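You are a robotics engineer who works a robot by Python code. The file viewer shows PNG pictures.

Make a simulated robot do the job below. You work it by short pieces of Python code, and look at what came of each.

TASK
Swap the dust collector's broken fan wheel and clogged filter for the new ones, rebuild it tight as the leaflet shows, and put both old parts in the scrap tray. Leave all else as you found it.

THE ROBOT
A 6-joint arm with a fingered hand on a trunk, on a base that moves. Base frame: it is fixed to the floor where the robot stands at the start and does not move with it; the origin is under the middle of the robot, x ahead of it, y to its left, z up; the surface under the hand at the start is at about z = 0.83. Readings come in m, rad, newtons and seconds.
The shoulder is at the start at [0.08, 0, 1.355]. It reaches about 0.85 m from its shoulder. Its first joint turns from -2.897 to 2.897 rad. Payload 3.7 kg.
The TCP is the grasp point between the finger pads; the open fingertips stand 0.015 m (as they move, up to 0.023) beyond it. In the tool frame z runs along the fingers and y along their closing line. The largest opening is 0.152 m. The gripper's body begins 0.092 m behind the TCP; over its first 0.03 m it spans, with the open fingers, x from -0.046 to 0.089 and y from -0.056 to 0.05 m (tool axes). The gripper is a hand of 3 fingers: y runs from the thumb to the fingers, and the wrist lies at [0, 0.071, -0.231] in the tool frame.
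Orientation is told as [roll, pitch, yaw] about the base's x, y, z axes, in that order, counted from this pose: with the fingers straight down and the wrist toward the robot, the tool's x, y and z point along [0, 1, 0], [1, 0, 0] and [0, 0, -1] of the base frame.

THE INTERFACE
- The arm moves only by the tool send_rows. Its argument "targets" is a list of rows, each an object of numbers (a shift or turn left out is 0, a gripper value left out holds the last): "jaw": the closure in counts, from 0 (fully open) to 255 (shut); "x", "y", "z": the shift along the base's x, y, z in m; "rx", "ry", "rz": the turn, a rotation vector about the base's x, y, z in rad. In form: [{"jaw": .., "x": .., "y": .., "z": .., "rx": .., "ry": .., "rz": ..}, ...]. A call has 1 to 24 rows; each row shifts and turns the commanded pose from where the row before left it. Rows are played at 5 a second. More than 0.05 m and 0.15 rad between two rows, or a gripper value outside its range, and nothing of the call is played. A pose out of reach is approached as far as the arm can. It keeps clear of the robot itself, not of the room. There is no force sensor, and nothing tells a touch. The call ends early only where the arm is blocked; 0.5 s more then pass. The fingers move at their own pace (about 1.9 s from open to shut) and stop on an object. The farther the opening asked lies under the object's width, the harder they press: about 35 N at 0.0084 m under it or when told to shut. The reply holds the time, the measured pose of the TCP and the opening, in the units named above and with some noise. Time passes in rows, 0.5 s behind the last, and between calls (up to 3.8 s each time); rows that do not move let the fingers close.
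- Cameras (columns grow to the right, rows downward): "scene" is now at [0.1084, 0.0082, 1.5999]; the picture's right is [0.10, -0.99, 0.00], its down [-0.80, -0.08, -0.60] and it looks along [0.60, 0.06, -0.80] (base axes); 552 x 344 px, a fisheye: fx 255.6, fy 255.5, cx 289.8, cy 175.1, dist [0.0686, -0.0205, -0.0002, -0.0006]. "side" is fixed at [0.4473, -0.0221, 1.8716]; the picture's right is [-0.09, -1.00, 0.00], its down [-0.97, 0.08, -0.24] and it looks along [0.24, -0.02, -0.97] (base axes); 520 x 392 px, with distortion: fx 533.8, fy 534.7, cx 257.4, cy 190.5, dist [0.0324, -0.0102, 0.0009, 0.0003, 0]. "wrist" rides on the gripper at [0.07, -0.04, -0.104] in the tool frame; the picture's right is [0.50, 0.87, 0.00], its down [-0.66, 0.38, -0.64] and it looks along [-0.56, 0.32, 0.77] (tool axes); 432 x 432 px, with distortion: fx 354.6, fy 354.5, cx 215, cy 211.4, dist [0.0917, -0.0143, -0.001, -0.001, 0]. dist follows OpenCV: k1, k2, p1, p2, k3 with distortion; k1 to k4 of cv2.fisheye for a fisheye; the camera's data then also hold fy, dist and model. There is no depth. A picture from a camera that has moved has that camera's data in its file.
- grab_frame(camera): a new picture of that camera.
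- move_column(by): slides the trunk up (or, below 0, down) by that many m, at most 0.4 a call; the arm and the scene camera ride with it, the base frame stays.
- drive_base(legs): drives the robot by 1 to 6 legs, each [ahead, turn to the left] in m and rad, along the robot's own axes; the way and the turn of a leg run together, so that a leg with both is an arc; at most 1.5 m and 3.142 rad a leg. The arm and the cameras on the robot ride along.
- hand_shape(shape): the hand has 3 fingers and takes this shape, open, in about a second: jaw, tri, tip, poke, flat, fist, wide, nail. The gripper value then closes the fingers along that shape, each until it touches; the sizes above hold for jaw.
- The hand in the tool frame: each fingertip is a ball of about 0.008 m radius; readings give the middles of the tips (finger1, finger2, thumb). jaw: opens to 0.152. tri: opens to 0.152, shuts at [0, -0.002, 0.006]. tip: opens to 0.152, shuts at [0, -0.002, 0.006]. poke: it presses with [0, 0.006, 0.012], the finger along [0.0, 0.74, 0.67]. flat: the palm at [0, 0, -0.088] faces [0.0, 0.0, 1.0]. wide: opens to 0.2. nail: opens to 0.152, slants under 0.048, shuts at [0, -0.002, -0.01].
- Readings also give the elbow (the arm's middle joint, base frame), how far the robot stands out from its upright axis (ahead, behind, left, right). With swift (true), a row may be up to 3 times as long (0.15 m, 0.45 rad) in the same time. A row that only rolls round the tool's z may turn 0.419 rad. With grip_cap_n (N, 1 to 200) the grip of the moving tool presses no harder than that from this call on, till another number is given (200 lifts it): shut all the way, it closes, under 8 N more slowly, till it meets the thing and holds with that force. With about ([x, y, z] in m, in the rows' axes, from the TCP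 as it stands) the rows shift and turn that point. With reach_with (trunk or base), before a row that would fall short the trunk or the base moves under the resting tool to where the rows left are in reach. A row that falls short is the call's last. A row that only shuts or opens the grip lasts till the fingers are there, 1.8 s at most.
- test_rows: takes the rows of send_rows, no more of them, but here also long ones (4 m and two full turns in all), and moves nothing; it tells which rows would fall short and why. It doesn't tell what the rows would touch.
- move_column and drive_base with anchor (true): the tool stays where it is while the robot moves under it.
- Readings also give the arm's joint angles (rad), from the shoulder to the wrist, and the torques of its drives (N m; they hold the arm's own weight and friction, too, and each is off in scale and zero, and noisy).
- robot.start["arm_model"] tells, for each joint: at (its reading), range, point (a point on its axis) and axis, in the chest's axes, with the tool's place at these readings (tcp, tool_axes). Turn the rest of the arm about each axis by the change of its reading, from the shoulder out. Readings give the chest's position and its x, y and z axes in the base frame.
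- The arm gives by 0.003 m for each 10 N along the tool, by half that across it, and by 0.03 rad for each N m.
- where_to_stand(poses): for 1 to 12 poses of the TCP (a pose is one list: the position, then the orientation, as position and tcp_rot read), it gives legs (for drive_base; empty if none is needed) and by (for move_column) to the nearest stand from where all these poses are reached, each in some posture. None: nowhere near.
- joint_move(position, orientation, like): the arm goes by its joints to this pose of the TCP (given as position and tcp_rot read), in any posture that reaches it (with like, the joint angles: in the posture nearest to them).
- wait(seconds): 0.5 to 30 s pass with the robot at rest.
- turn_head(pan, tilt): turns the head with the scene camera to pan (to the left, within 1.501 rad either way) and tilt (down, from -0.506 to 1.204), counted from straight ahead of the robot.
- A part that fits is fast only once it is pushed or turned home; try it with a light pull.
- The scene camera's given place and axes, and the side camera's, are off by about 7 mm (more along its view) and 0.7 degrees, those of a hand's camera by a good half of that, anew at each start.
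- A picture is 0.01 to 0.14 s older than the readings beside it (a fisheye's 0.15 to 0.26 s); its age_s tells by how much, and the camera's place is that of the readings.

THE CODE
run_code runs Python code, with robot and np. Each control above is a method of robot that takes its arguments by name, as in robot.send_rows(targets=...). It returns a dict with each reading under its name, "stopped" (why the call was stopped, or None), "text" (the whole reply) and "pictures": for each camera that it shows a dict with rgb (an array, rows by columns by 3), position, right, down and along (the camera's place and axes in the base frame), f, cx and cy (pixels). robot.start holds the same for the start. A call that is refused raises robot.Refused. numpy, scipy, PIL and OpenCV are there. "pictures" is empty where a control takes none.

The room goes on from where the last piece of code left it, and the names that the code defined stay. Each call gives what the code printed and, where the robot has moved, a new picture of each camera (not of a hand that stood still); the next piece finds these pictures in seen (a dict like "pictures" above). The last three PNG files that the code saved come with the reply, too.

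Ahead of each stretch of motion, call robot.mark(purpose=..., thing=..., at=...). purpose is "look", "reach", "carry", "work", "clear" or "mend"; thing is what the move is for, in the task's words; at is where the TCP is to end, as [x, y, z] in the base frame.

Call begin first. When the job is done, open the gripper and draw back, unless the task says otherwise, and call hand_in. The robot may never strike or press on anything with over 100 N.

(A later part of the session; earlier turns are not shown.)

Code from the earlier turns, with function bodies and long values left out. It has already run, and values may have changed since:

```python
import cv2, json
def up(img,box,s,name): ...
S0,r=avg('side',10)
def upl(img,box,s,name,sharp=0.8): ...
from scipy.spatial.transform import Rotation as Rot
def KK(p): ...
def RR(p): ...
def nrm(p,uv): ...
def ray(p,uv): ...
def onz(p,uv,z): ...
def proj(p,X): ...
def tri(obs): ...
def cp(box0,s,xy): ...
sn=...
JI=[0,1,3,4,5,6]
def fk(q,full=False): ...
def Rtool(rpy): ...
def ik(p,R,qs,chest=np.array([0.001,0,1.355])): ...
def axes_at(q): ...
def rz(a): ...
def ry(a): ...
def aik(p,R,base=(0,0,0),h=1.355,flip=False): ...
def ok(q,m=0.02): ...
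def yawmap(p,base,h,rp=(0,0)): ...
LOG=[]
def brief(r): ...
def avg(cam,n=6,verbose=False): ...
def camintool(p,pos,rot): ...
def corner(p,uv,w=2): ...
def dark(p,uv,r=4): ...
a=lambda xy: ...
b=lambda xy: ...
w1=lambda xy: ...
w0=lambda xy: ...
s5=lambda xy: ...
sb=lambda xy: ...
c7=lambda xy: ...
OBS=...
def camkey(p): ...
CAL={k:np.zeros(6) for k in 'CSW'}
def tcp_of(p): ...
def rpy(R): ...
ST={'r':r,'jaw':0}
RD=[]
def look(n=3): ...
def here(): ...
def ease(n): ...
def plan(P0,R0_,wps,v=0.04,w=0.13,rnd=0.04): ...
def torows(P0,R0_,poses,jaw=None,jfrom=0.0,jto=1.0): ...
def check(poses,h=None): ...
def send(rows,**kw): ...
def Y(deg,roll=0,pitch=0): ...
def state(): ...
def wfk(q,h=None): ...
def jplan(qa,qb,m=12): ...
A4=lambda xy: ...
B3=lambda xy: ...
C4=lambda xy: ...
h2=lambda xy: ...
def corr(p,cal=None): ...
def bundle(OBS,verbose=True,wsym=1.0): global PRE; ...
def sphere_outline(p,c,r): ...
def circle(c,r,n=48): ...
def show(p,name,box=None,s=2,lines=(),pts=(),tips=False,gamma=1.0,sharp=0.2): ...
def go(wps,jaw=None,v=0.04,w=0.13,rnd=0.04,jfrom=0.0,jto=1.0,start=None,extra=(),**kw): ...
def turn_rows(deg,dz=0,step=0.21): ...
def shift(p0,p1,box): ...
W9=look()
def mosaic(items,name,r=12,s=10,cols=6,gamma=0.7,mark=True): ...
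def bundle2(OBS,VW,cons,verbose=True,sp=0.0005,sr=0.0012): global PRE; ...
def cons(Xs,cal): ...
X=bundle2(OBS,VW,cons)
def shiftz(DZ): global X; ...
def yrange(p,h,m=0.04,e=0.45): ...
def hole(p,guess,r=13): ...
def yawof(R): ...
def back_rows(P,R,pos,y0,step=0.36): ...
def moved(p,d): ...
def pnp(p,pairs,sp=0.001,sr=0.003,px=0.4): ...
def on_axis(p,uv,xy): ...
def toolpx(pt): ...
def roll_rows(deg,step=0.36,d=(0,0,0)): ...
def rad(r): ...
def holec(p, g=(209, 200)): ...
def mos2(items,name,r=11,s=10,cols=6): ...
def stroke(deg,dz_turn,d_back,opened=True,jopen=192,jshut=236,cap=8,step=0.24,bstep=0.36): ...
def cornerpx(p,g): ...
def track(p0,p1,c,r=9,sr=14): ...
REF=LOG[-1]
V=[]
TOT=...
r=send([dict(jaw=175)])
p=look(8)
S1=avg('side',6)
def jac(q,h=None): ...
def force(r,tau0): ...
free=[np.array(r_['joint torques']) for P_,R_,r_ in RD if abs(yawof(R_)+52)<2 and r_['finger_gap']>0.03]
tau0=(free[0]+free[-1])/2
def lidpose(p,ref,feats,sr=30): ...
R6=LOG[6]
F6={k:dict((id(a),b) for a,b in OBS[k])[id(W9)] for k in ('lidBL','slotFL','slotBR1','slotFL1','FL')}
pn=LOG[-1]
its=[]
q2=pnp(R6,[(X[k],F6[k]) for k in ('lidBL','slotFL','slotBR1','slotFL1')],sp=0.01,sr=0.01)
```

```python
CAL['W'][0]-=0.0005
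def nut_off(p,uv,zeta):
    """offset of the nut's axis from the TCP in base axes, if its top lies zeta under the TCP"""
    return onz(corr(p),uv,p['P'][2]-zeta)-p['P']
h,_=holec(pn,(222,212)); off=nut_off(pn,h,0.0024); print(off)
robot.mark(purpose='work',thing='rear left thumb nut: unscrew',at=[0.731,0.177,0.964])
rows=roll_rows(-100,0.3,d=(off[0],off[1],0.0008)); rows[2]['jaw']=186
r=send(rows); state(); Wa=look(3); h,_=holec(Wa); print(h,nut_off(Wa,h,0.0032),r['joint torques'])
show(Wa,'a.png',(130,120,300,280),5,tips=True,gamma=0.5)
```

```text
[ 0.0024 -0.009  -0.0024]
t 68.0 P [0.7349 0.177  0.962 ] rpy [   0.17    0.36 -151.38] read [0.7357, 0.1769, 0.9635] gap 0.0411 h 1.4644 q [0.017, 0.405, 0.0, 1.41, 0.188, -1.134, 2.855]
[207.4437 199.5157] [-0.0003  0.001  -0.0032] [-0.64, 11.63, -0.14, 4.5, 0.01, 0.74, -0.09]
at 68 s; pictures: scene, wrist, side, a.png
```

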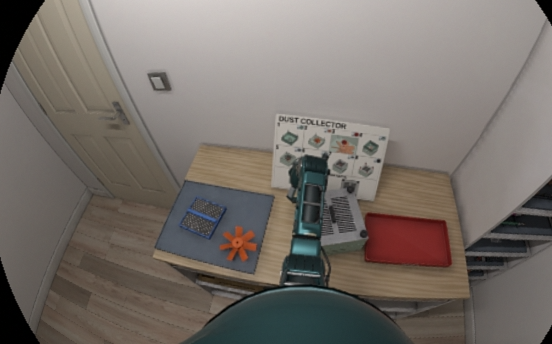

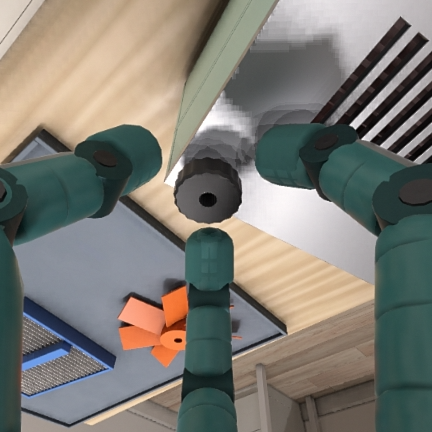

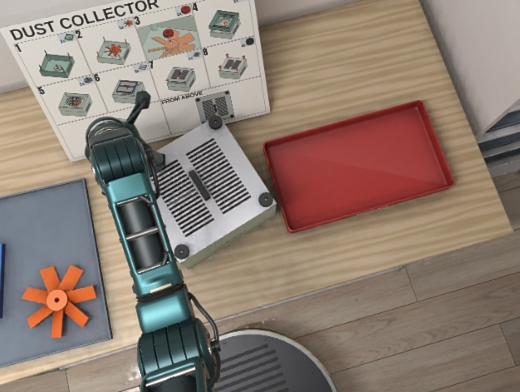

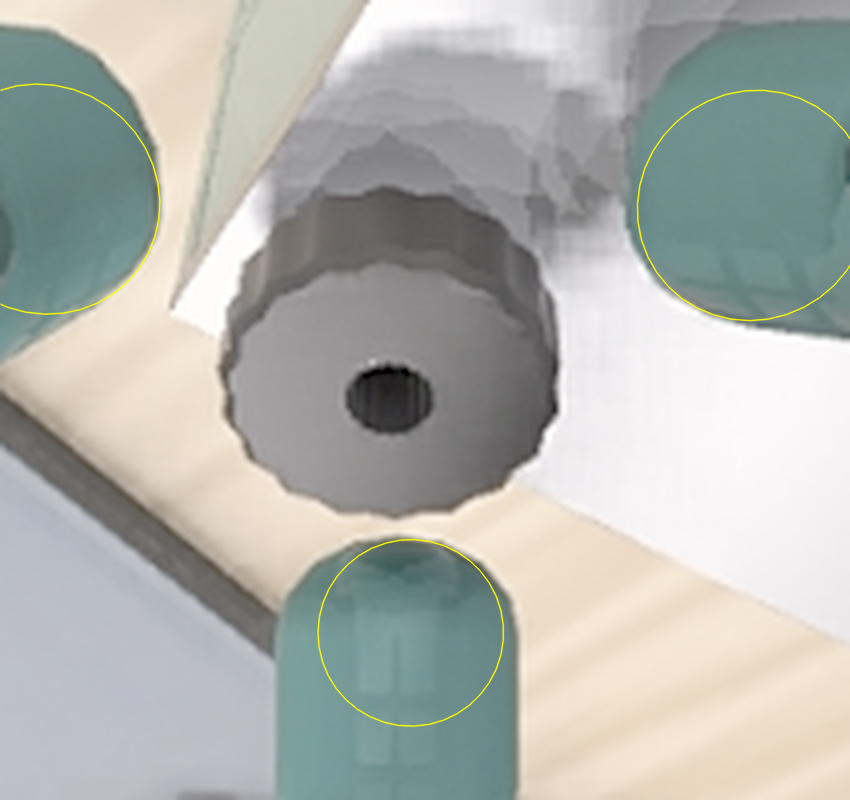

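```python
tauA=np.array(ST['r']['joint torques'])
r=send([dict(x=-0.0002,y=0.0006,jaw=200),dict(jaw=236)],grip_cap_n=5); state(); print(rad(r),force(r,tauA)[0].round(1)); Wb=look(2); print(holec(Wb))
r=send(turn_rows(96,0.0004,0.13)); TOT+=96; state(); print(rad(r),force(r,tau0)[0].round(1)); Wc=look(3); print(holec(Wc))
mosaic([(str(i),p,(209,180)) for i,p in enumerate((Wb,Wc))],'b.png',r=60,s=5,cols=2,gamma=0.6)
S2=avg('side',4); print(shift(S1,S2,(254,188,278,212)))
```

```text
t 69.6 P [0.7339 0.1753 0.9628] rpy [   0.06    0.41 -151.06] read [0.7334, 0.1755, 0.9623] gap 0.022 h 1.465 q [0.016, 0.403, 0.0, 1.414, 0.188, -1.136, 2.854]
(array([0.0186, 0.0178, 0.0192]), array([0.0057, 0.005 , 0.0062])) [-1.9  0.1  1.2]
(array([206.595 , 199.8845]), np.float64(1.0481992593938962))
t 72.9 P [0.7349 0.1771 0.9631] rpy [  0.26   0.1  -55.33] read [0.7354, 0.1763, 0.9635] gap 0.0216 h 1.4642 q [0.106, 0.789, 0.0, 0.71, 0.635, -1.799, 1.162]
(array([0.0186, 0.0186, 0.0181]), array([0.0057, 0.006 , 0.0058])) [-2.4  0.4 -0.4]
(array([208.5035, 200.6336]), np.float64(0.995638280674579))
(array([-0.01, -0.04]), 0.999)
at 73 s; pictures: scene, wrist, side, b.png
```

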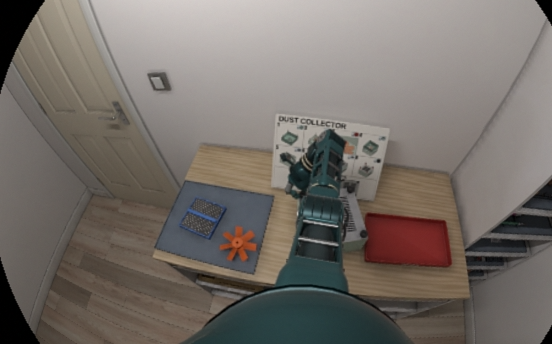

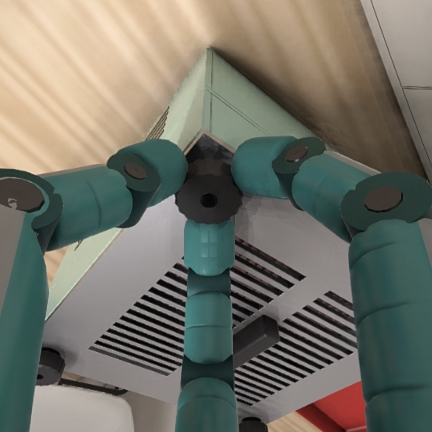

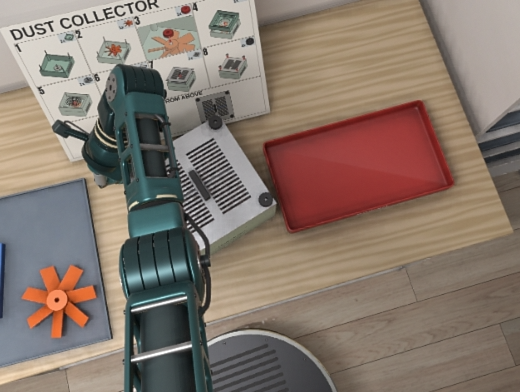

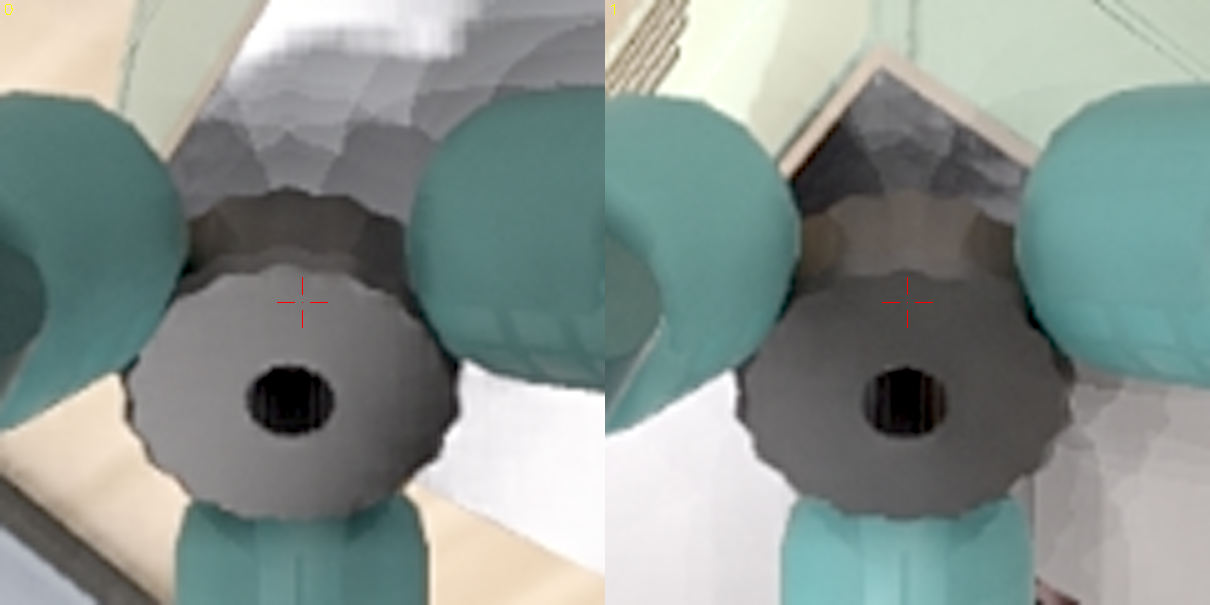

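```python
def stroke2(deg,d_back,dz_turn,lift=0.0,cap=5,jopen=188,jshut=236,step=0.15,bstep=0.3,opened=False):
    rows=([] if opened else [dict(jaw=jopen)])+roll_rows(-deg,bstep,d=d_back)+[dict(z=0.0),dict(jaw=jshut)]
    t=turn_rows(deg,dz_turn,step)
    for x in t[-3:]: x['z']+=lift/3
    assert len(rows+t)<=24,len(rows+t)
    return send(rows+t,grip_cap_n=cap)
REF=Wc; RC0=(204,134.2); D0=holec(Wc)[0]-np.array(RC0); print(D0)
V=[]; lifted=0
for i in range(4):
    r=stroke2(96,(0,0,-lifted-0.0001),0.0003,lift=0.0018); TOT+=96; lifted=0.0018
    state(); F=force(r,tau0)[0]; p=look(3); c,s=holec(p); k,sc=track(REF,p,RC0); print('TOT',TOT,'nut',c.round(1),'dist',(c-k).round(1),round(sc,2),rad(r)[0],'F',F.round(1)); V.append(p)
    if r['stopped'] or (c-k)[1]>D0[1]+2.2+0.4*(i+1) or abs(c[0]-209)>6 or abs(c[1]-199)>6: break
mosaic([(str(i),p,(209,170)) for i,p in enumerate(V)],'b.png',r=60,s=3,cols=4,gamma=0.6)
S2=avg('side',4); print(shift(S1,S2,(254,188,278,212)))
```

```text
[ 4.5035 66.4336]
t 79.5 P [0.7354 0.1769 0.9642] rpy [ -0.14   0.21 -55.13] read [0.7351, 0.1765, 0.9643] gap 0.0227 h 1.4642 q [0.106, 0.799, 0.0, 0.691, 0.635, -1.799, 1.157]
TOT 1092 nut [207.3 202. ] dist [ 2.4 69.4] 0.83 [0.0189 0.019  0.0181] F [-0.7  0.1 -0.1]
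(array([-0.02, -0.03]), 1.0)
at 80 s; pictures: scene, wrist, side, b.png
```

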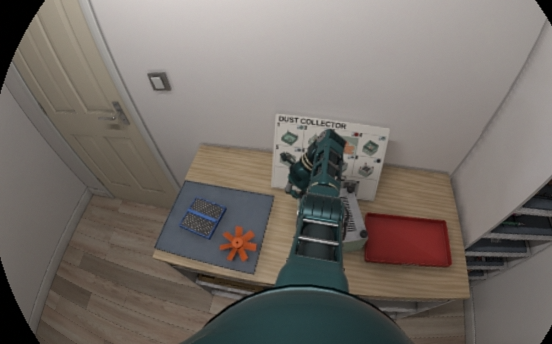

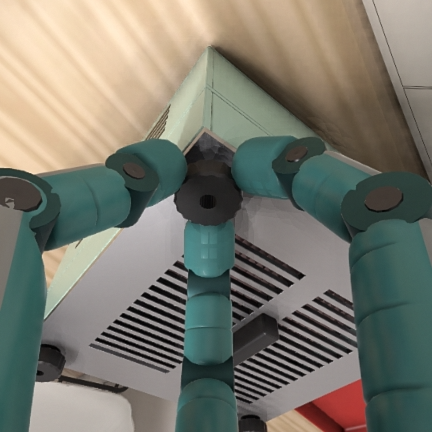

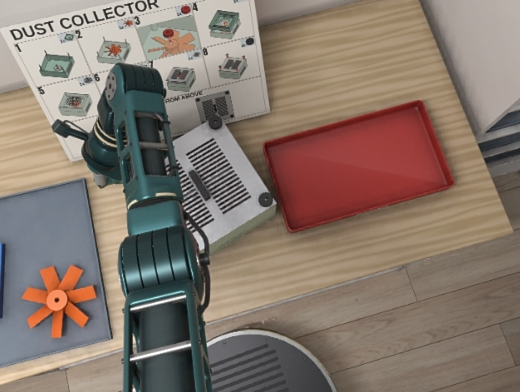

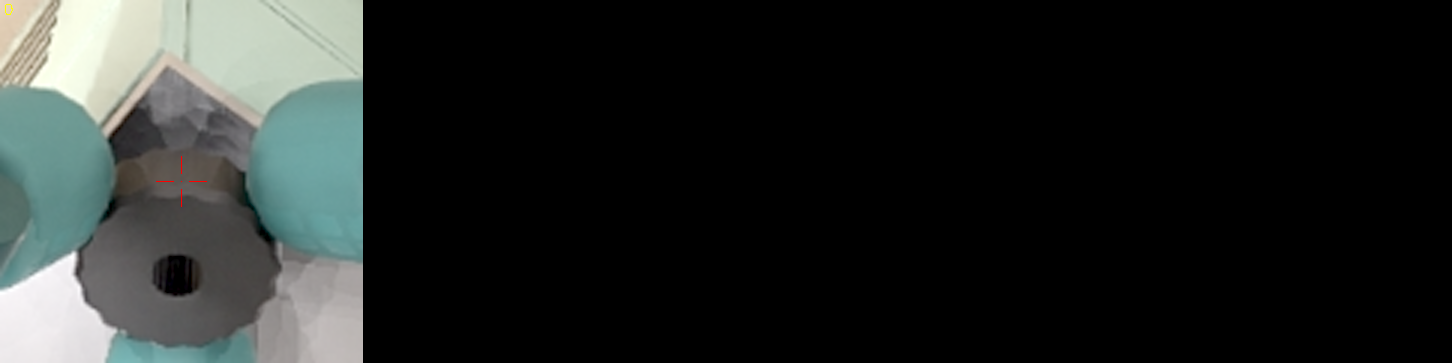

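```python
r=send([dict(z=0.002),dict(z=0.002)]); state(); F=force(r,tau0)[0]; p=look(3); c,s=holec(p); k,sc=track(REF,p,RC0); print(c,c-k,sc,rad(r),F.round(1))
mosaic([('',p,(209,170))],'b.png',r=60,s=5,cols=1,gamma=0.6)
for xy in ((0.545,-0.07),(0.556,-0.13),(0.568,-0.19),(0.58,-0.25),(0.59,-0.31),(0.62,0.215),(0.68,0.25)):
    print(xy,[(h,yrange([*xy,0.85],h)) for h in (1.36,1.4645)], yrange([*xy,1.0],1.4645))
```

```text
t 80.4 P [0.7359 0.1764 0.9694] rpy [ -0.19   0.17 -55.28] read [0.7348, 0.1772, 0.9688] gap 0.0235 h 1.4635 q [0.106, 0.796, 0.0, 0.714, 0.639, -1.813, 1.171]
[206.924  202.5217] [ 2.4996 74.2418] 0.75300694 (array([0.0186, 0.019 , 0.0181]), array([0.0057, 0.0057, 0.0058])) [ 0.  -0.2 -0.1]
(0.545, -0.07) [(1.36, (-193, -113, 80)), (1.4645, (-195, -77, 118))] (-191, -125, 66)
(0.556, -0.13) [(1.36, (-201, -118, 83)), (1.4645, (-203, -76, 127))] (-200, -130, 70)
(0.568, -0.19) [(1.36, (-208, -119, 89)), (1.4645, (-210, -37, 173))] (-206, -131, 75)
(0.58, -0.25) [(1.36, (-213, -114, 99)), (1.4645, (-215, -113, 102))] (-212, -129, 83)
(0.59, -0.31) [(1.36, (-215, -96, 119)), (1.4645, (-215, -158, 57))] (-215, -118, 97)
(0.62, 0.215) [(1.36, (-146, -55, 91)), (1.4645, (-148, -11, 137))] (-145, -68, 77)
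(0.68, 0.25) [(1.36, (-145, -23, 122)), (1.4645, (-148, -75, 73))] (-144, -51, 93)
at 80 s; pictures: scene, wrist, side, b.png
```

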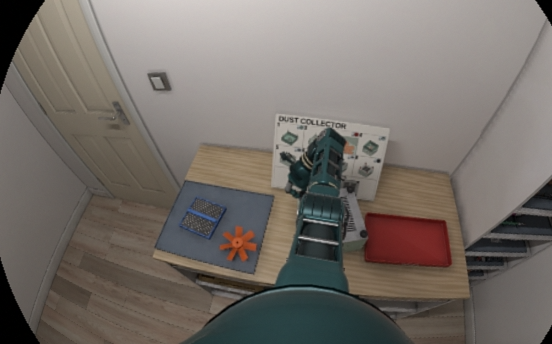

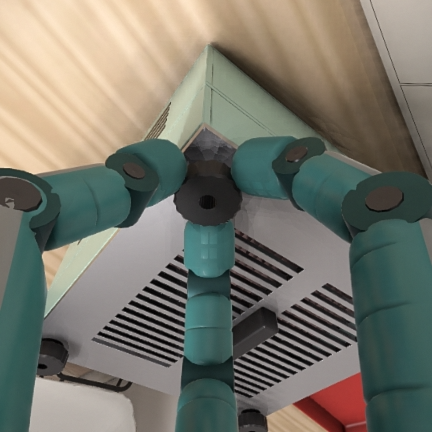

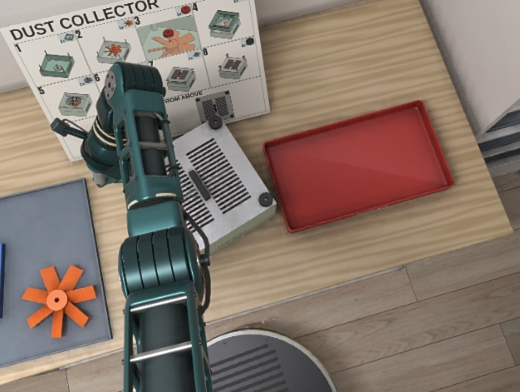

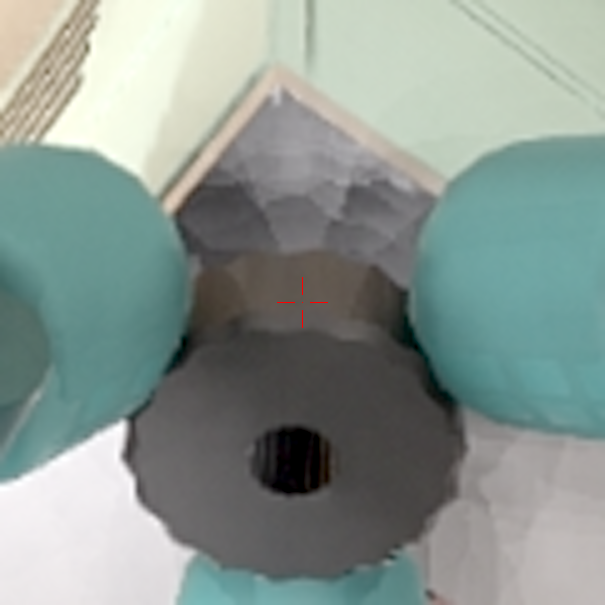

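```python
P,R=here()
CMD={'p':(P+np.array(ST['r']['position']))/2,'R':Y(yawof(R))}
def send(rows,**kw):
    for i in range(0,len(rows),24):
        part=rows[i:i+24]
        r=robot.send_rows(targets=part,**kw); ST['r']=r
        for x in part:
            if 'jaw' in x: ST['jaw']=x['jaw']
            CMD['p']=CMD['p']+[x.get('x',0),x.get('y',0),x.get('z',0)]
            CMD['R']=Rot.from_rotvec([x.get('rx',0),x.get('ry',0),x.get('rz',0)]).as_matrix()@CMD['R']
        if r['stopped']: print('STOPPED',r['stopped'],r['text']); break
    return r
def state(blend=0.0):
    P,R=here(); r=ST['r']; RD.append((P,R,r))
    M=(P+np.array(r['position']))/2; e=M-CMD['p']; er=(Rot.from_matrix(R@CMD['R'].T).as_rotvec()+Rot.from_matrix(Rtool(r['tcp_rot'])@CMD['R'].T).as_rotvec())/2
    print('t',r['t'],'cmd',CMD['p'],'yaw %.1f'%yawof(CMD['R']),'err mm',(e*1000).round(1),'deg',np.degrees(er).round(2),'gap',r['finger_gap'],'h',r['chest position'][2],'q',r['joint angles'])
    if blend: CMD['p']=CMD['p']+blend*e; CMD['R']=Rot.from_rotvec(er*blend).as_matrix()@CMD['R']
    return P,R
def go(wps,jaw=None,v=0.04,w=0.13,rnd=0.04,jfrom=0.0,jto=1.0,pre=(),extra=(),blend=0.3,dry=False,**kw):
    P,R=CMD['p'].copy(),CMD['R'].copy()
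    for x in pre: P=P+[x.get('x',0),x.get('y',0),x.get('z',0)]
    poses=plan(P,R,wps,v=v,w=w,rnd=rnd); c=check(poses)
    j0=ST['jaw']
    for x in pre: ST['jaw']=x.get('jaw',ST['jaw'])
    rows=list(pre)+torows(P,R,poses,jaw,jfrom,jto)+list(extra); ST['jaw']=j0
    if dry: print(len(rows),c); return poses
    if '.' in c:
        print('model says',c); t=robot.test_rows(targets=rows[:24])['text']
        if 'every row' not in t or len(rows)>24: print(t); raise RuntimeError('not in reach')
    send(rows,**kw); return state(blend)
ZT=0.8308; ZL=0.9442
SPOT={'FL':(0.545,-0.07),'BL':(0.556,-0.13),'FR':(0.568,-0.19),'BR':(0.58,-0.25),'red':(0.592,-0.31)}
s=SPOT['BL']; p0=CMD['p']
wps=[((p0[0],p0[1],1.0),Y(-58)),((0.66,0.07,1.01),Y(-112)),((s[0]+0.005,s[1]+0.02,0.985),Y(-155)),((s[0],s[1],0.91),Y(-160)),((s[0],s[1],0.857),Y(-160))]
poses=go(wps,dry=True,rnd=0.025)
print(np.array([p for p,_ in poses]))
```

```text
20 ####################
[[ 0.7354  0.1768  0.9793]
 [ 0.7345  0.1756  0.9967]
 [ 0.7276  0.1658  1.001 ]
 [ 0.7172  0.1511  1.0024]
 [ 0.7068  0.1363  1.0038]
 [ 0.6964  0.1216  1.0052]
 [ 0.686   0.1068  1.0066]
 [ 0.6756  0.0921  1.0079]
 [ 0.6652  0.0773  1.0093]
 [ 0.6514  0.0543  1.0078]
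 [ 0.6343  0.0232  1.0035]
 [ 0.6172 -0.0079  0.9992]
 [ 0.6    -0.039   0.9949]
 [ 0.5829 -0.0701  0.9905]
 [ 0.5658 -0.1012  0.9862]
 [ 0.5591 -0.1175  0.9568]
 [ 0.5565 -0.1278  0.9175]
 [ 0.556  -0.13    0.8874]
 [ 0.556  -0.13    0.8671]
 [ 0.556  -0.13    0.857 ]]
at 80 s; pictures: none, as the robot has not moved
```

```python
robot.mark(purpose='carry',thing='rear left thumb nut, to the bench',at=[s[0],s[1],0.85])
go(wps,rnd=0.025); p=look(3); print(holec(p),rad(ST['r'])); tauA=np.array(ST['r']['joint torques'])
show(p,'a.png',(130,120,300,280),5,lines=[circle([*p['P'][:2],ZT],0.008)],gamma=0.6)
```

```text
t 84.9 cmd [ 0.556 -0.13   0.857] yaw -160.0 err mm [ 1.2 -0.2 -0.7] deg [ 0.08 -0.24  0.19] gap 0.0236 h 1.4635 q [0.948, 0.028, 0.0, 1.534, 0.635, -1.237, 1.979]
(array([209.7207, 199.196 ]), np.float64(0.999970514100581)) (array([0.0186, 0.019 , 0.0176]), array([0.0057, 0.0057, 0.0044]))
at 85 s; pictures: scene, wrist, side, a.png
```

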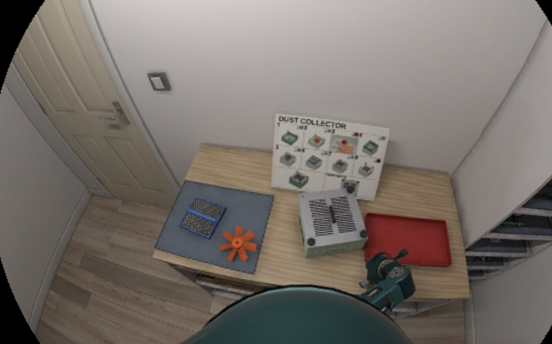

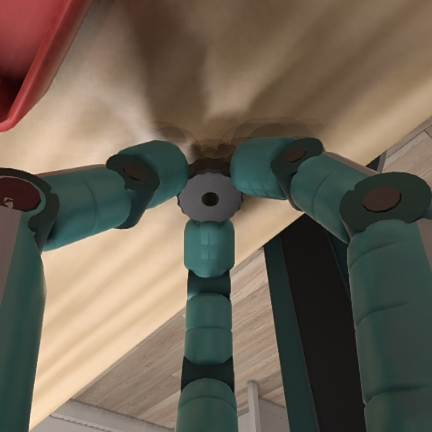

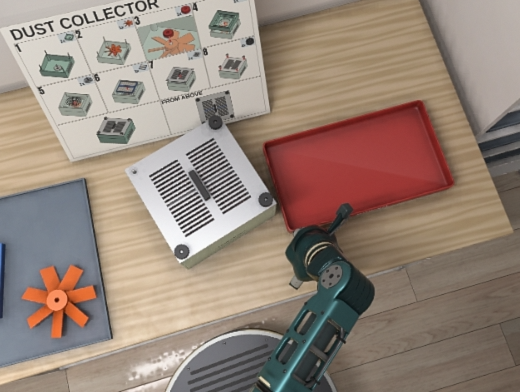

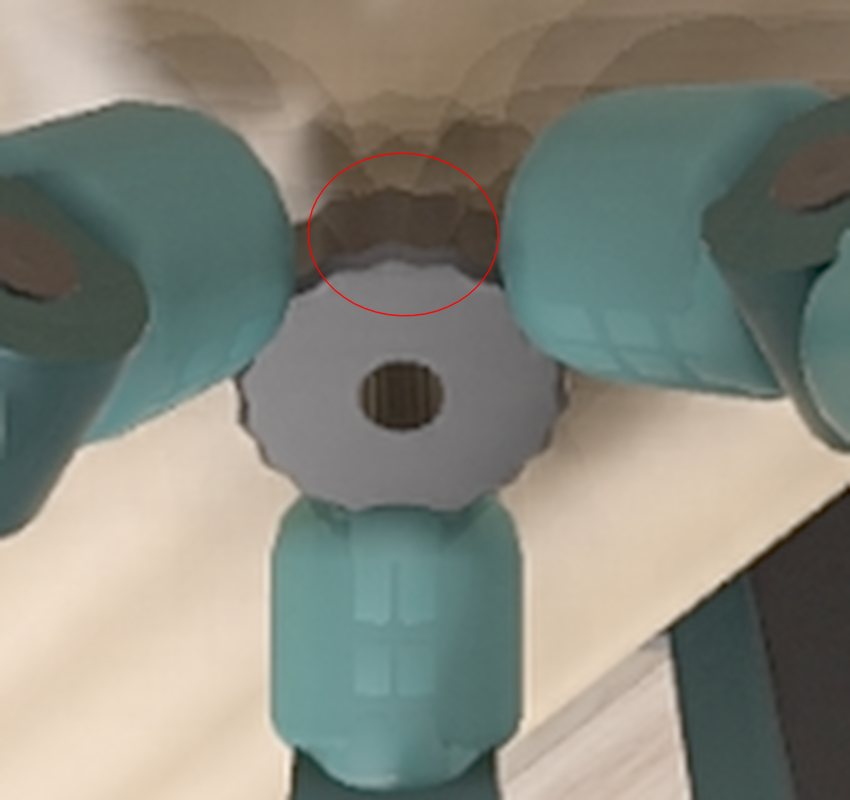

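```python
r=send([dict(z=-0.004),dict(z=-0.0028)]); state(); print(force(r,tauA)[0].round(1),rad(r)); p1=look(2); print(holec(p1))
robot.mark(purpose='clear',thing='rear left thumb nut',at=[s[0],s[1],0.9])
r=send([dict(jaw=186)]); state(); print(force(r,tauA)[0].round(1),rad(r)); p2=look(3); print(holec(p2))
PARK={'BL':dict(cmd=CMD['p'].copy(),yaw=yawof(CMD['R']),uv=holec(p2)[0],view=p2)}
mosaic([('',p1,(209,190)),('',p2,(209,190))],'a.png',r=60,s=5,cols=2,gamma=0.6)
S2=avg('side',8)
upl(S2['fl'],(105,100,295,280),5,'b.png',0.3)
def rigid_from_side(Sn,pts=('FL','FR','BR')):
    out={}
    for k in pts:
        c,sc=track(S0,Sn,sn[k],r=8,sr=14); out[k]=onz(corr(Sn),c,X[k][2])-onz(corr(S0),sn[k],X[k][2]); print(k,c,round(sc,2),out[k])
    return out
dS=rigid_from_side(S2)
```

```text
t 85.8 cmd [ 0.5564 -0.1301  0.85  ] yaw -159.9 err mm [-0.2  0.6  1.3] deg [ 0.1  -0.13  0.1 ] gap 0.0222 h 1.4635 q [0.948, 0.03, 0.0, 1.51, 0.641, -1.218, 1.963]
[ 0.5  0.  -0.2] (array([0.0186, 0.019 , 0.0178]), array([0.0057, 0.0057, 0.0064]))
(array([209.6305, 198.7871]), np.float64(0.9969480965853993))
t 87.0 cmd [ 0.5564 -0.1301  0.85  ] yaw -159.9 err mm [-0.3  0.6  1.4] deg [ 0.1  -0.12  0.11] gap 0.0405 h 1.4635 q [0.948, 0.03, 0.0, 1.511, 0.641, -1.22, 1.963]
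[ 1.  -0.3 -0.8] (array([0.0278, 0.028 , 0.0291]), array([0.0062, 0.0054, 0.0063]))
(array([212.5821, 194.371 ]), np.float64(0.9868156121763292))
FL [181.0674 251.425 ] 0.92 [ 0.0002 -0.0053  0.    ]
FR [265.3058 198.778 ] 0.9 [-0.0031 -0.0073  0.    ]
BR [214.8369 121.4911] 0.81 [-0.0015 -0.0109  0.    ]
at 87 s; pictures: scene, wrist, side, a.png, b.png
```

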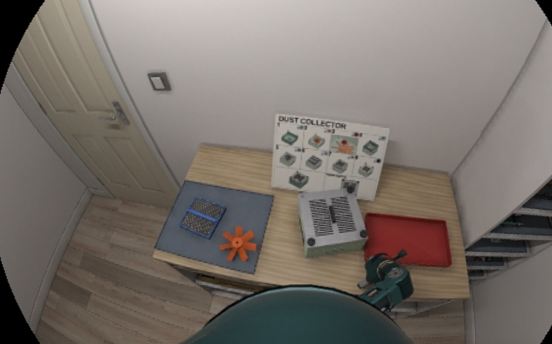

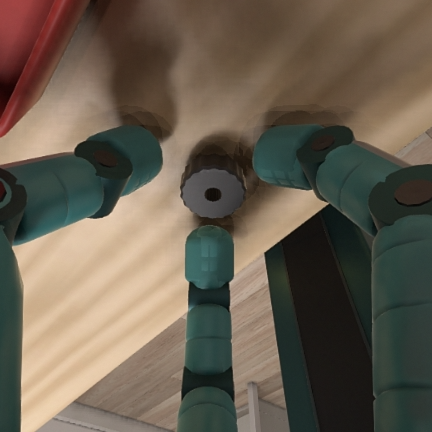

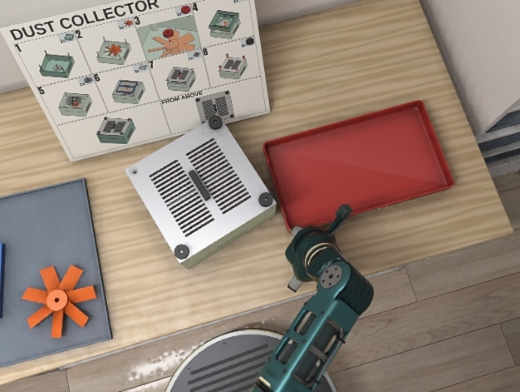

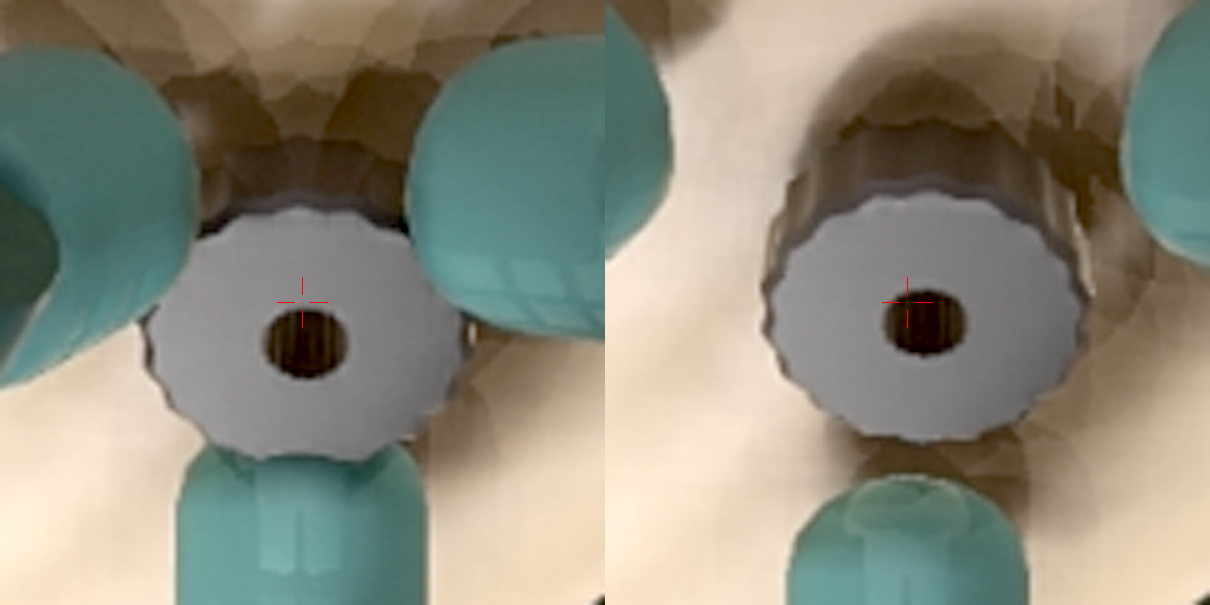

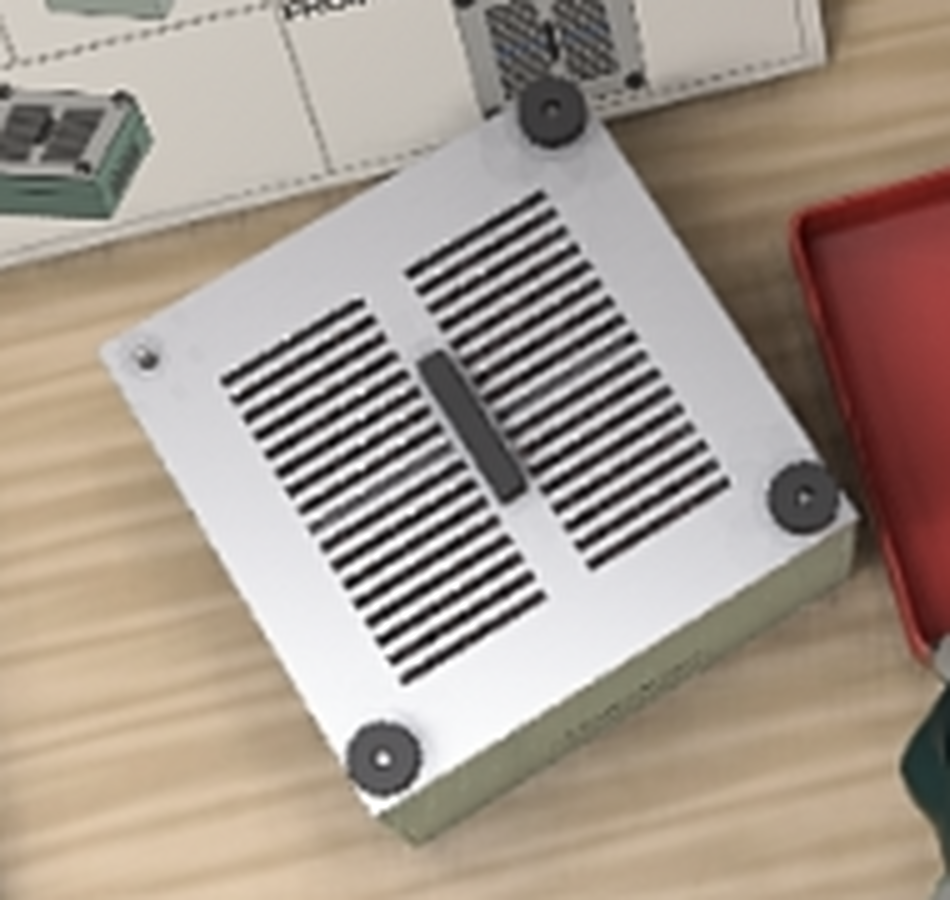

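```python
NUT={k:X[k]+dS[k] for k in dS}; NUT['BL']=np.array([0.7345,0.1770,X['BL'][2]])
for k in NUT: print(k,NUT[k],[(h,yrange([*NUT[k][:2],0.966],h,m=0.025)) for h in (1.34,1.37,1.40,1.4635,1.478)])
def project_guess(p,Xw): return proj(corr(p),Xw)
def find_nut(p,Xw):
    g=project_guess(p,Xw); c,s=holec(p,g); return onz(corr(p),c,Xw[2]),c,g
n=NUT['FR']; p0=CMD['p']
robot.mark(purpose='reach',thing='front right thumb nut',at=[float(n[0]),float(n[1]),0.964])
wps=[((p0[0],p0[1],0.90),Y(-163)),((0.585,-0.11,0.995),Y(-172)),((n[0],n[1],1.0),Y(-182)),((n[0],n[1],0.983),Y(-182))]
go(wps,rnd=0.025)
p=look(3); N,c,g=find_nut(p,n); print(N,c,g,'off',(N-p['P'])*1000)
show(p,'a.png',(110,90,320,280),4,lines=[circle(N,0.0125),circle(N,0.0032)],gamma=0.6)
```

```text
FL [0.5812 0.098  0.9579] [(1.34, (-158, -122, 36)), (1.37, (-159, -109, 50)), (1.4, (-160, -100, 60)), (1.4635, (-162, -82, 80)), (1.478, (-162, -78, 84))]
FR [ 0.66   -0.0537  0.9577] [(1.34, (-181, -128, 53)), (1.37, (-182, -119, 63)), (1.4, (-183, -110, 73)), (1.4635, (-185, -93, 92)), (1.478, (-185, -88, 97))]
BR [0.8123 0.025  0.9577] [(1.34, (-172, -72, 100)), (1.37, (-173, -79, 94)), (1.4, (-173, -88, 85)), (1.4635, (-174, -109, 65)), (1.478, (-175, -116, 59))]
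BL [0.7345 0.177  0.9577] [(1.34, (-154, -79, 75)), (1.37, (-154, -70, 84)), (1.4, (-155, -61, 94)), (1.4635, (-156, -41, 115)), (1.478, (-157, -48, 109))]
t 89.4 cmd [ 0.66   -0.0537  0.983 ] yaw -182.0 err mm [-0.7  1.7  0.6] deg [-0.01 -0.05  0.02] gap 0.041 h 1.4635 q [0.522, 0.178, 0.0, 1.833, 0.155, -1.33, 2.923]
[ 0.662  -0.0526  0.9577] [206.1762 161.1052] [211.4845 160.9311] off [  2.4961  -1.3095 -25.3486]
at 89 s; pictures: scene, wrist, side, a.png
```

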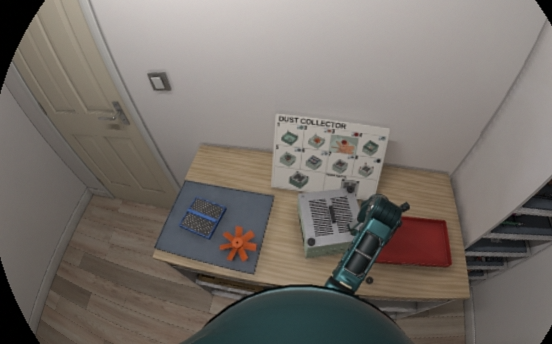

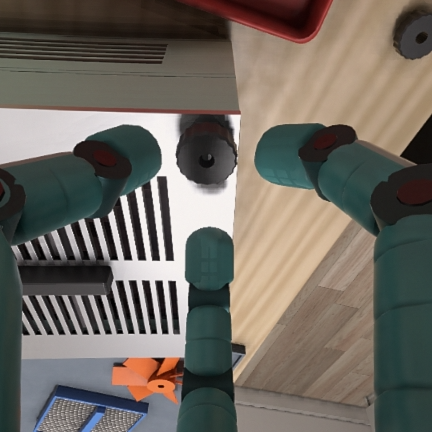

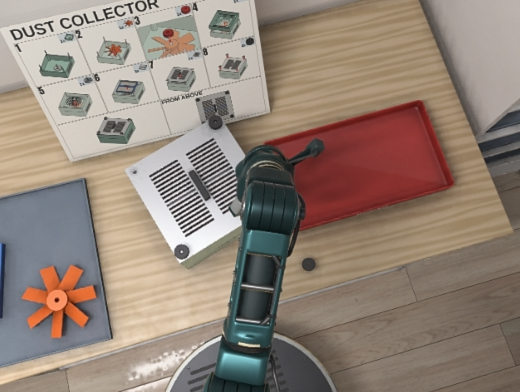

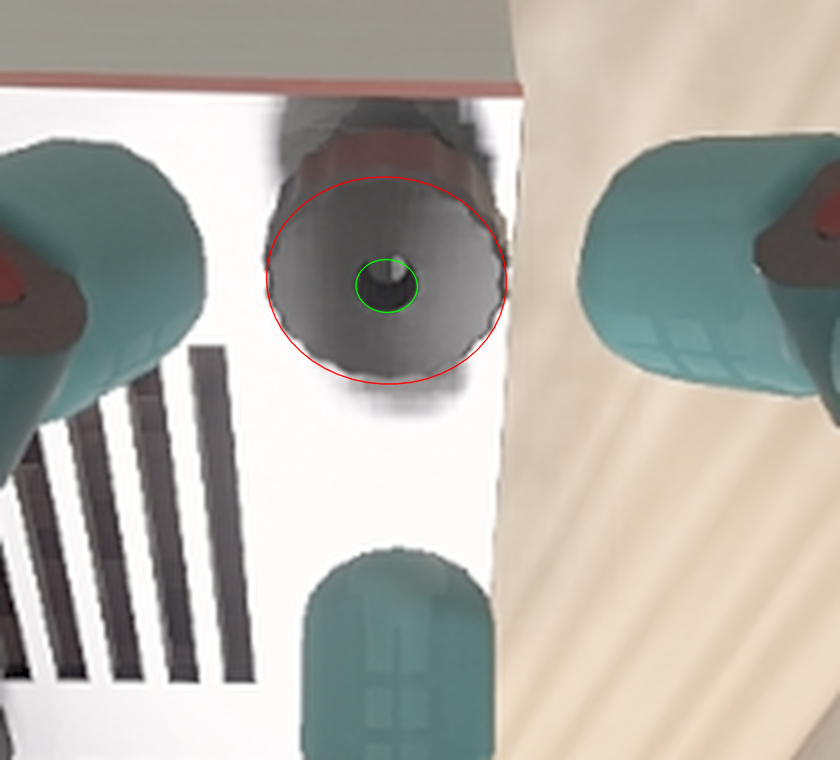

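```python
off=N-p['P']
go([((CMD['p'][0]+off[0],CMD['p'][1]+off[1]-0.0003,0.964),Y(-182))],v=0.012,blend=0)
Wa=look(3); h,_=holec(Wa); off=nut_off(Wa,h,CMD['p'][2]-0.9577); print(h,off*1000); tauA=np.array(ST['r']['joint torques'])
assert np.hypot(*off[:2])<0.002
robot.mark(purpose='work',thing='front right thumb nut: unscrew',at=[float(CMD['p'][0]),float(CMD['p'][1]),0.964])
r=send([dict(x=0.7*off[0],y=0.7*off[1],jaw=200),dict(jaw=236)],grip_cap_n=8); state(); print(rad(r),force(r,tauA)[0].round(1)); Wb=look(3); print(holec(Wb))
r=send(turn_rows(87,0.0002,0.13)); TOT=87; state(); print(rad(r),r['joint torques']); Wc=look(3); print(holec(Wc))
mosaic([(str(i),q,(209,185)) for i,q in enumerate((Wa,Wb,Wc))],'b.png',r=55,s=4,cols=3,gamma=0.6)
mos2([(str(i),q,holec(q)[0]) for i,q in enumerate((Wa,Wb,Wc))],'a.png',cols=3)
S3=avg('side',3); print(track(S2,S3,(181,251.4),r=8),track(S2,S3,(214.8,121.5),r=8))
```

```text
t 90.3 cmd [ 0.6623 -0.0548  0.964 ] yaw -182.0 err mm [-1.1 -0.1  0.5] deg [-0.01 -0.03  0.01] gap 0.041 h 1.4635 q [0.525, 0.171, 0.0, 1.766, 0.161, -1.257, 2.908]
[209.7115 194.3293] [-0.4335  0.5355 -6.3   ]
t 92.0 cmd [ 0.662  -0.0544  0.964 ] yaw -182.0 err mm [ 0.1 -0.2 -0.7] deg [ 0.02 -0.08  0.02] gap 0.0201 h 1.4634 q [0.525, 0.171, 0.0, 1.765, 0.161, -1.253, 2.908]
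(array([0.0185, 0.0188, 0.0171]), array([0.0066, 0.0061, 0.0058])) [-0.1 -0.3 -0.2]
(array([210.4076, 195.1988]), np.float64(1.0317482915958698))
t 95.1 cmd [ 0.662  -0.0544  0.9642] yaw -95.0 err mm [-1.4  0.4 -0.8] deg [ 0.24 -0.22  0.14] gap 0.0194 h 1.4635 q [0.649, 0.419, 0.0, 1.391, 0.726, -1.95, 1.485]
(array([0.0185, 0.0188, 0.0171]), array([0.0066, 0.0061, 0.0058])) [-0.4, 10.55, -0.41, 3.97, 0.5, 0.16, -0.07]
(array([210.5903, 195.7765]), np.float64(0.9627676628446833))
(array([181.0017, 251.3981]), np.float32(0.99927557)) (array([214.819 , 121.5121]), np.float32(0.9985419))
at 95 s; pictures: scene, wrist, side, b.png, a.png
```

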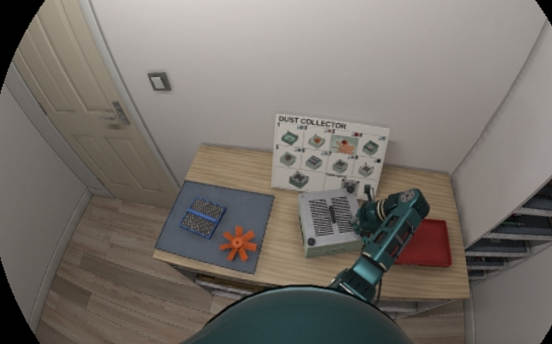

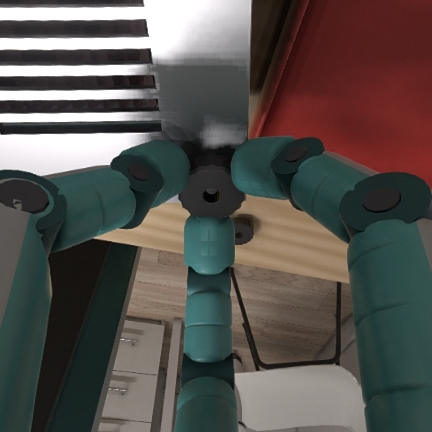

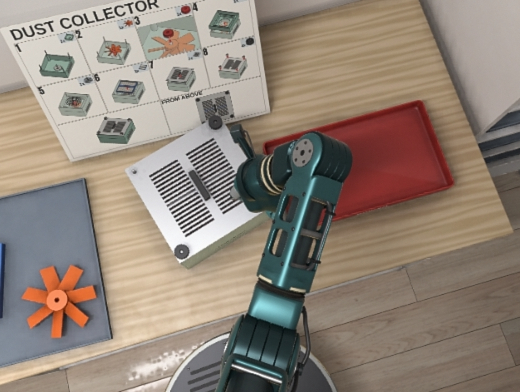

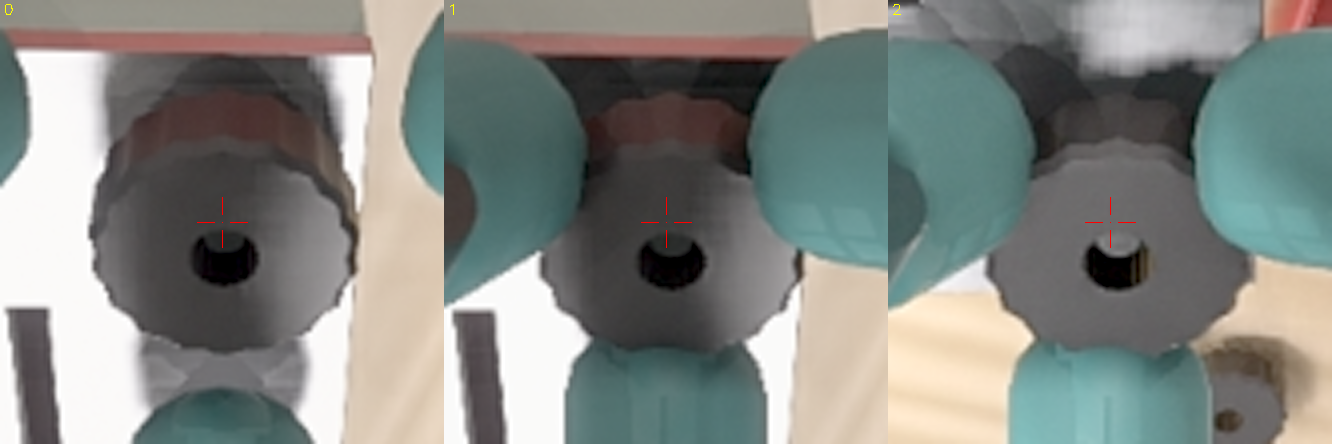

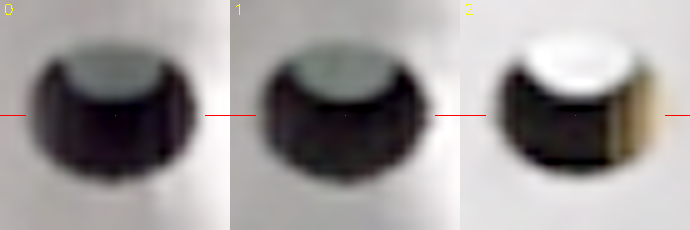

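```python
def run_strokes(n,deg,dz_turn,dz_back,cap=5,vexp=None,tol=6,step=0.16,lastlift=0.0,opened=False):
    global TOT
    V=[]; c0=None
    for i in range(n):
        rows=([] if (opened and i==0) else [dict(jaw=188)])+roll_rows(-deg,0.3,d=(0,0,dz_back))+[dict(z=0.0),dict(jaw=236)]
        t=turn_rows(deg,dz_turn,step)
        if i==n-1:
            for x in t[-3:]: x['z']+=lastlift/3
        r=send(rows+t,grip_cap_n=cap); TOT+=deg
        p=look(2); c,s=holec(p); V.append(p); e=((p['P']+np.array(r['position']))/2-CMD['p'])*1000
        print('TOT',TOT,'t',r['t'],'nut',c.round(1),'rad',rad(r)[0],'err',e.round(1),'tau',r['joint torques'])
        if r['stopped'] or abs(c[0]-209.5)>tol or abs(c[1]-199)>tol+2 or np.ptp(rad(r)[0])>0.004 or np.hypot(*e[:2])>3.2:
            print('CHECK'); break
    return V
V=run_strokes(11,87,0.0002,-0.0002)
mosaic([(str(i),q,(209,185)) for i,q in enumerate(V)],'b.png',r=45,s=3,cols=4,gamma=0.6)
mos2([(str(i),q,holec(q)[0]) for i,q in enumerate(V)],'a.png',cols=6)
S3=avg('side',3); print(track(S2,S3,(181,251.4),r=8),track(S2,S3,(214.8,121.5),r=8))
```

```text
TOT 174 t 101.6 nut [209.9 195.9] rad [0.0184 0.0188 0.0171] err [-1.3  0.4 -0.9] tau [-0.4, 10.39, -0.29, 4.51, 0.49, 0.24, 0.0]
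TOT 261 t 107.8 nut [208.5 196.4] rad [0.0184 0.0188 0.0174] err [ 0.6 -0.4 -0.8] tau [-0.45, 10.36, -0.04, 4.0, 0.52, 0.01, -0.03]
TOT 348 t 114.1 nut [208.1 197.2] rad [0.019  0.0188 0.0174] err [ 0.7 -0.4 -0.9] tau [-0.19, 10.16, -0.26, 3.81, 0.6, -0.02, -0.01]
TOT 435 t 120.5 nut [209.4 198.9] rad [0.0198 0.0178 0.0175] err [-0.5 -0.5 -1.7] tau [0.05, 10.2, 0.03, 3.54, 0.39, 0.1, -0.07]
TOT 522 t 126.8 nut [210.  200.3] rad [0.0198 0.0187 0.0183] err [-0.2 -0.  -1.7] tau [-0.47, 10.79, -0.22, 4.63, 0.58, 0.1, -0.07]
TOT 609 t 133.2 nut [210.3 199.6] rad [0.0198 0.0187 0.0196] err [-0.2  0.8 -1.8] tau [0.14, 10.28, -0.03, 4.28, 0.73, 0.37, -0.19]
TOT 696 t 139.3 nut [210.6 198.5] rad [0.0193 0.0187 0.0176] err [-1.5  0.7 -1.8] tau [0.54, 10.97, -0.3, 3.95, 0.92, 0.51, -0.18]
TOT 783 t 145.4 nut [209.3 199.6] rad [0.0185 0.0187 0.0176] err [-0.7 -0.4 -1.7] tau [-1.14, 11.0, 0.05, 4.31, 0.86, 0.37, -0.31]
TOT 870 t 151.8 nut [207.4 200.1] rad [0.0183 0.0186 0.019 ] err [-1.2 -0.7 -2.1] tau [-1.66, 11.45, -0.12, 4.3, 1.34, 0.45, -0.22]
TOT 957 t 157.9 nut [208.5 201.4] rad [0.0197 0.0187 0.018 ] err [-0.3 -0.2 -2.3] tau [-1.16, 9.53, -0.16, 3.54, 0.87, -0.15, 0.07]
TOT 1044 t 164.1 nut [209.2 203.7] rad [0.0197 0.0187 0.0187] err [ 0.4  0.2 -2.2] tau [-0.73, 10.15, 0.14, 3.63, 0.72, -0.01, 0.08]
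(array([180.9967, 251.4022]), np.float32(0.99871427)) (array([214.8032, 121.5081]), np.float32(0.997598))
at 164 s; pictures: scene, wrist, side, b.png, a.png
```

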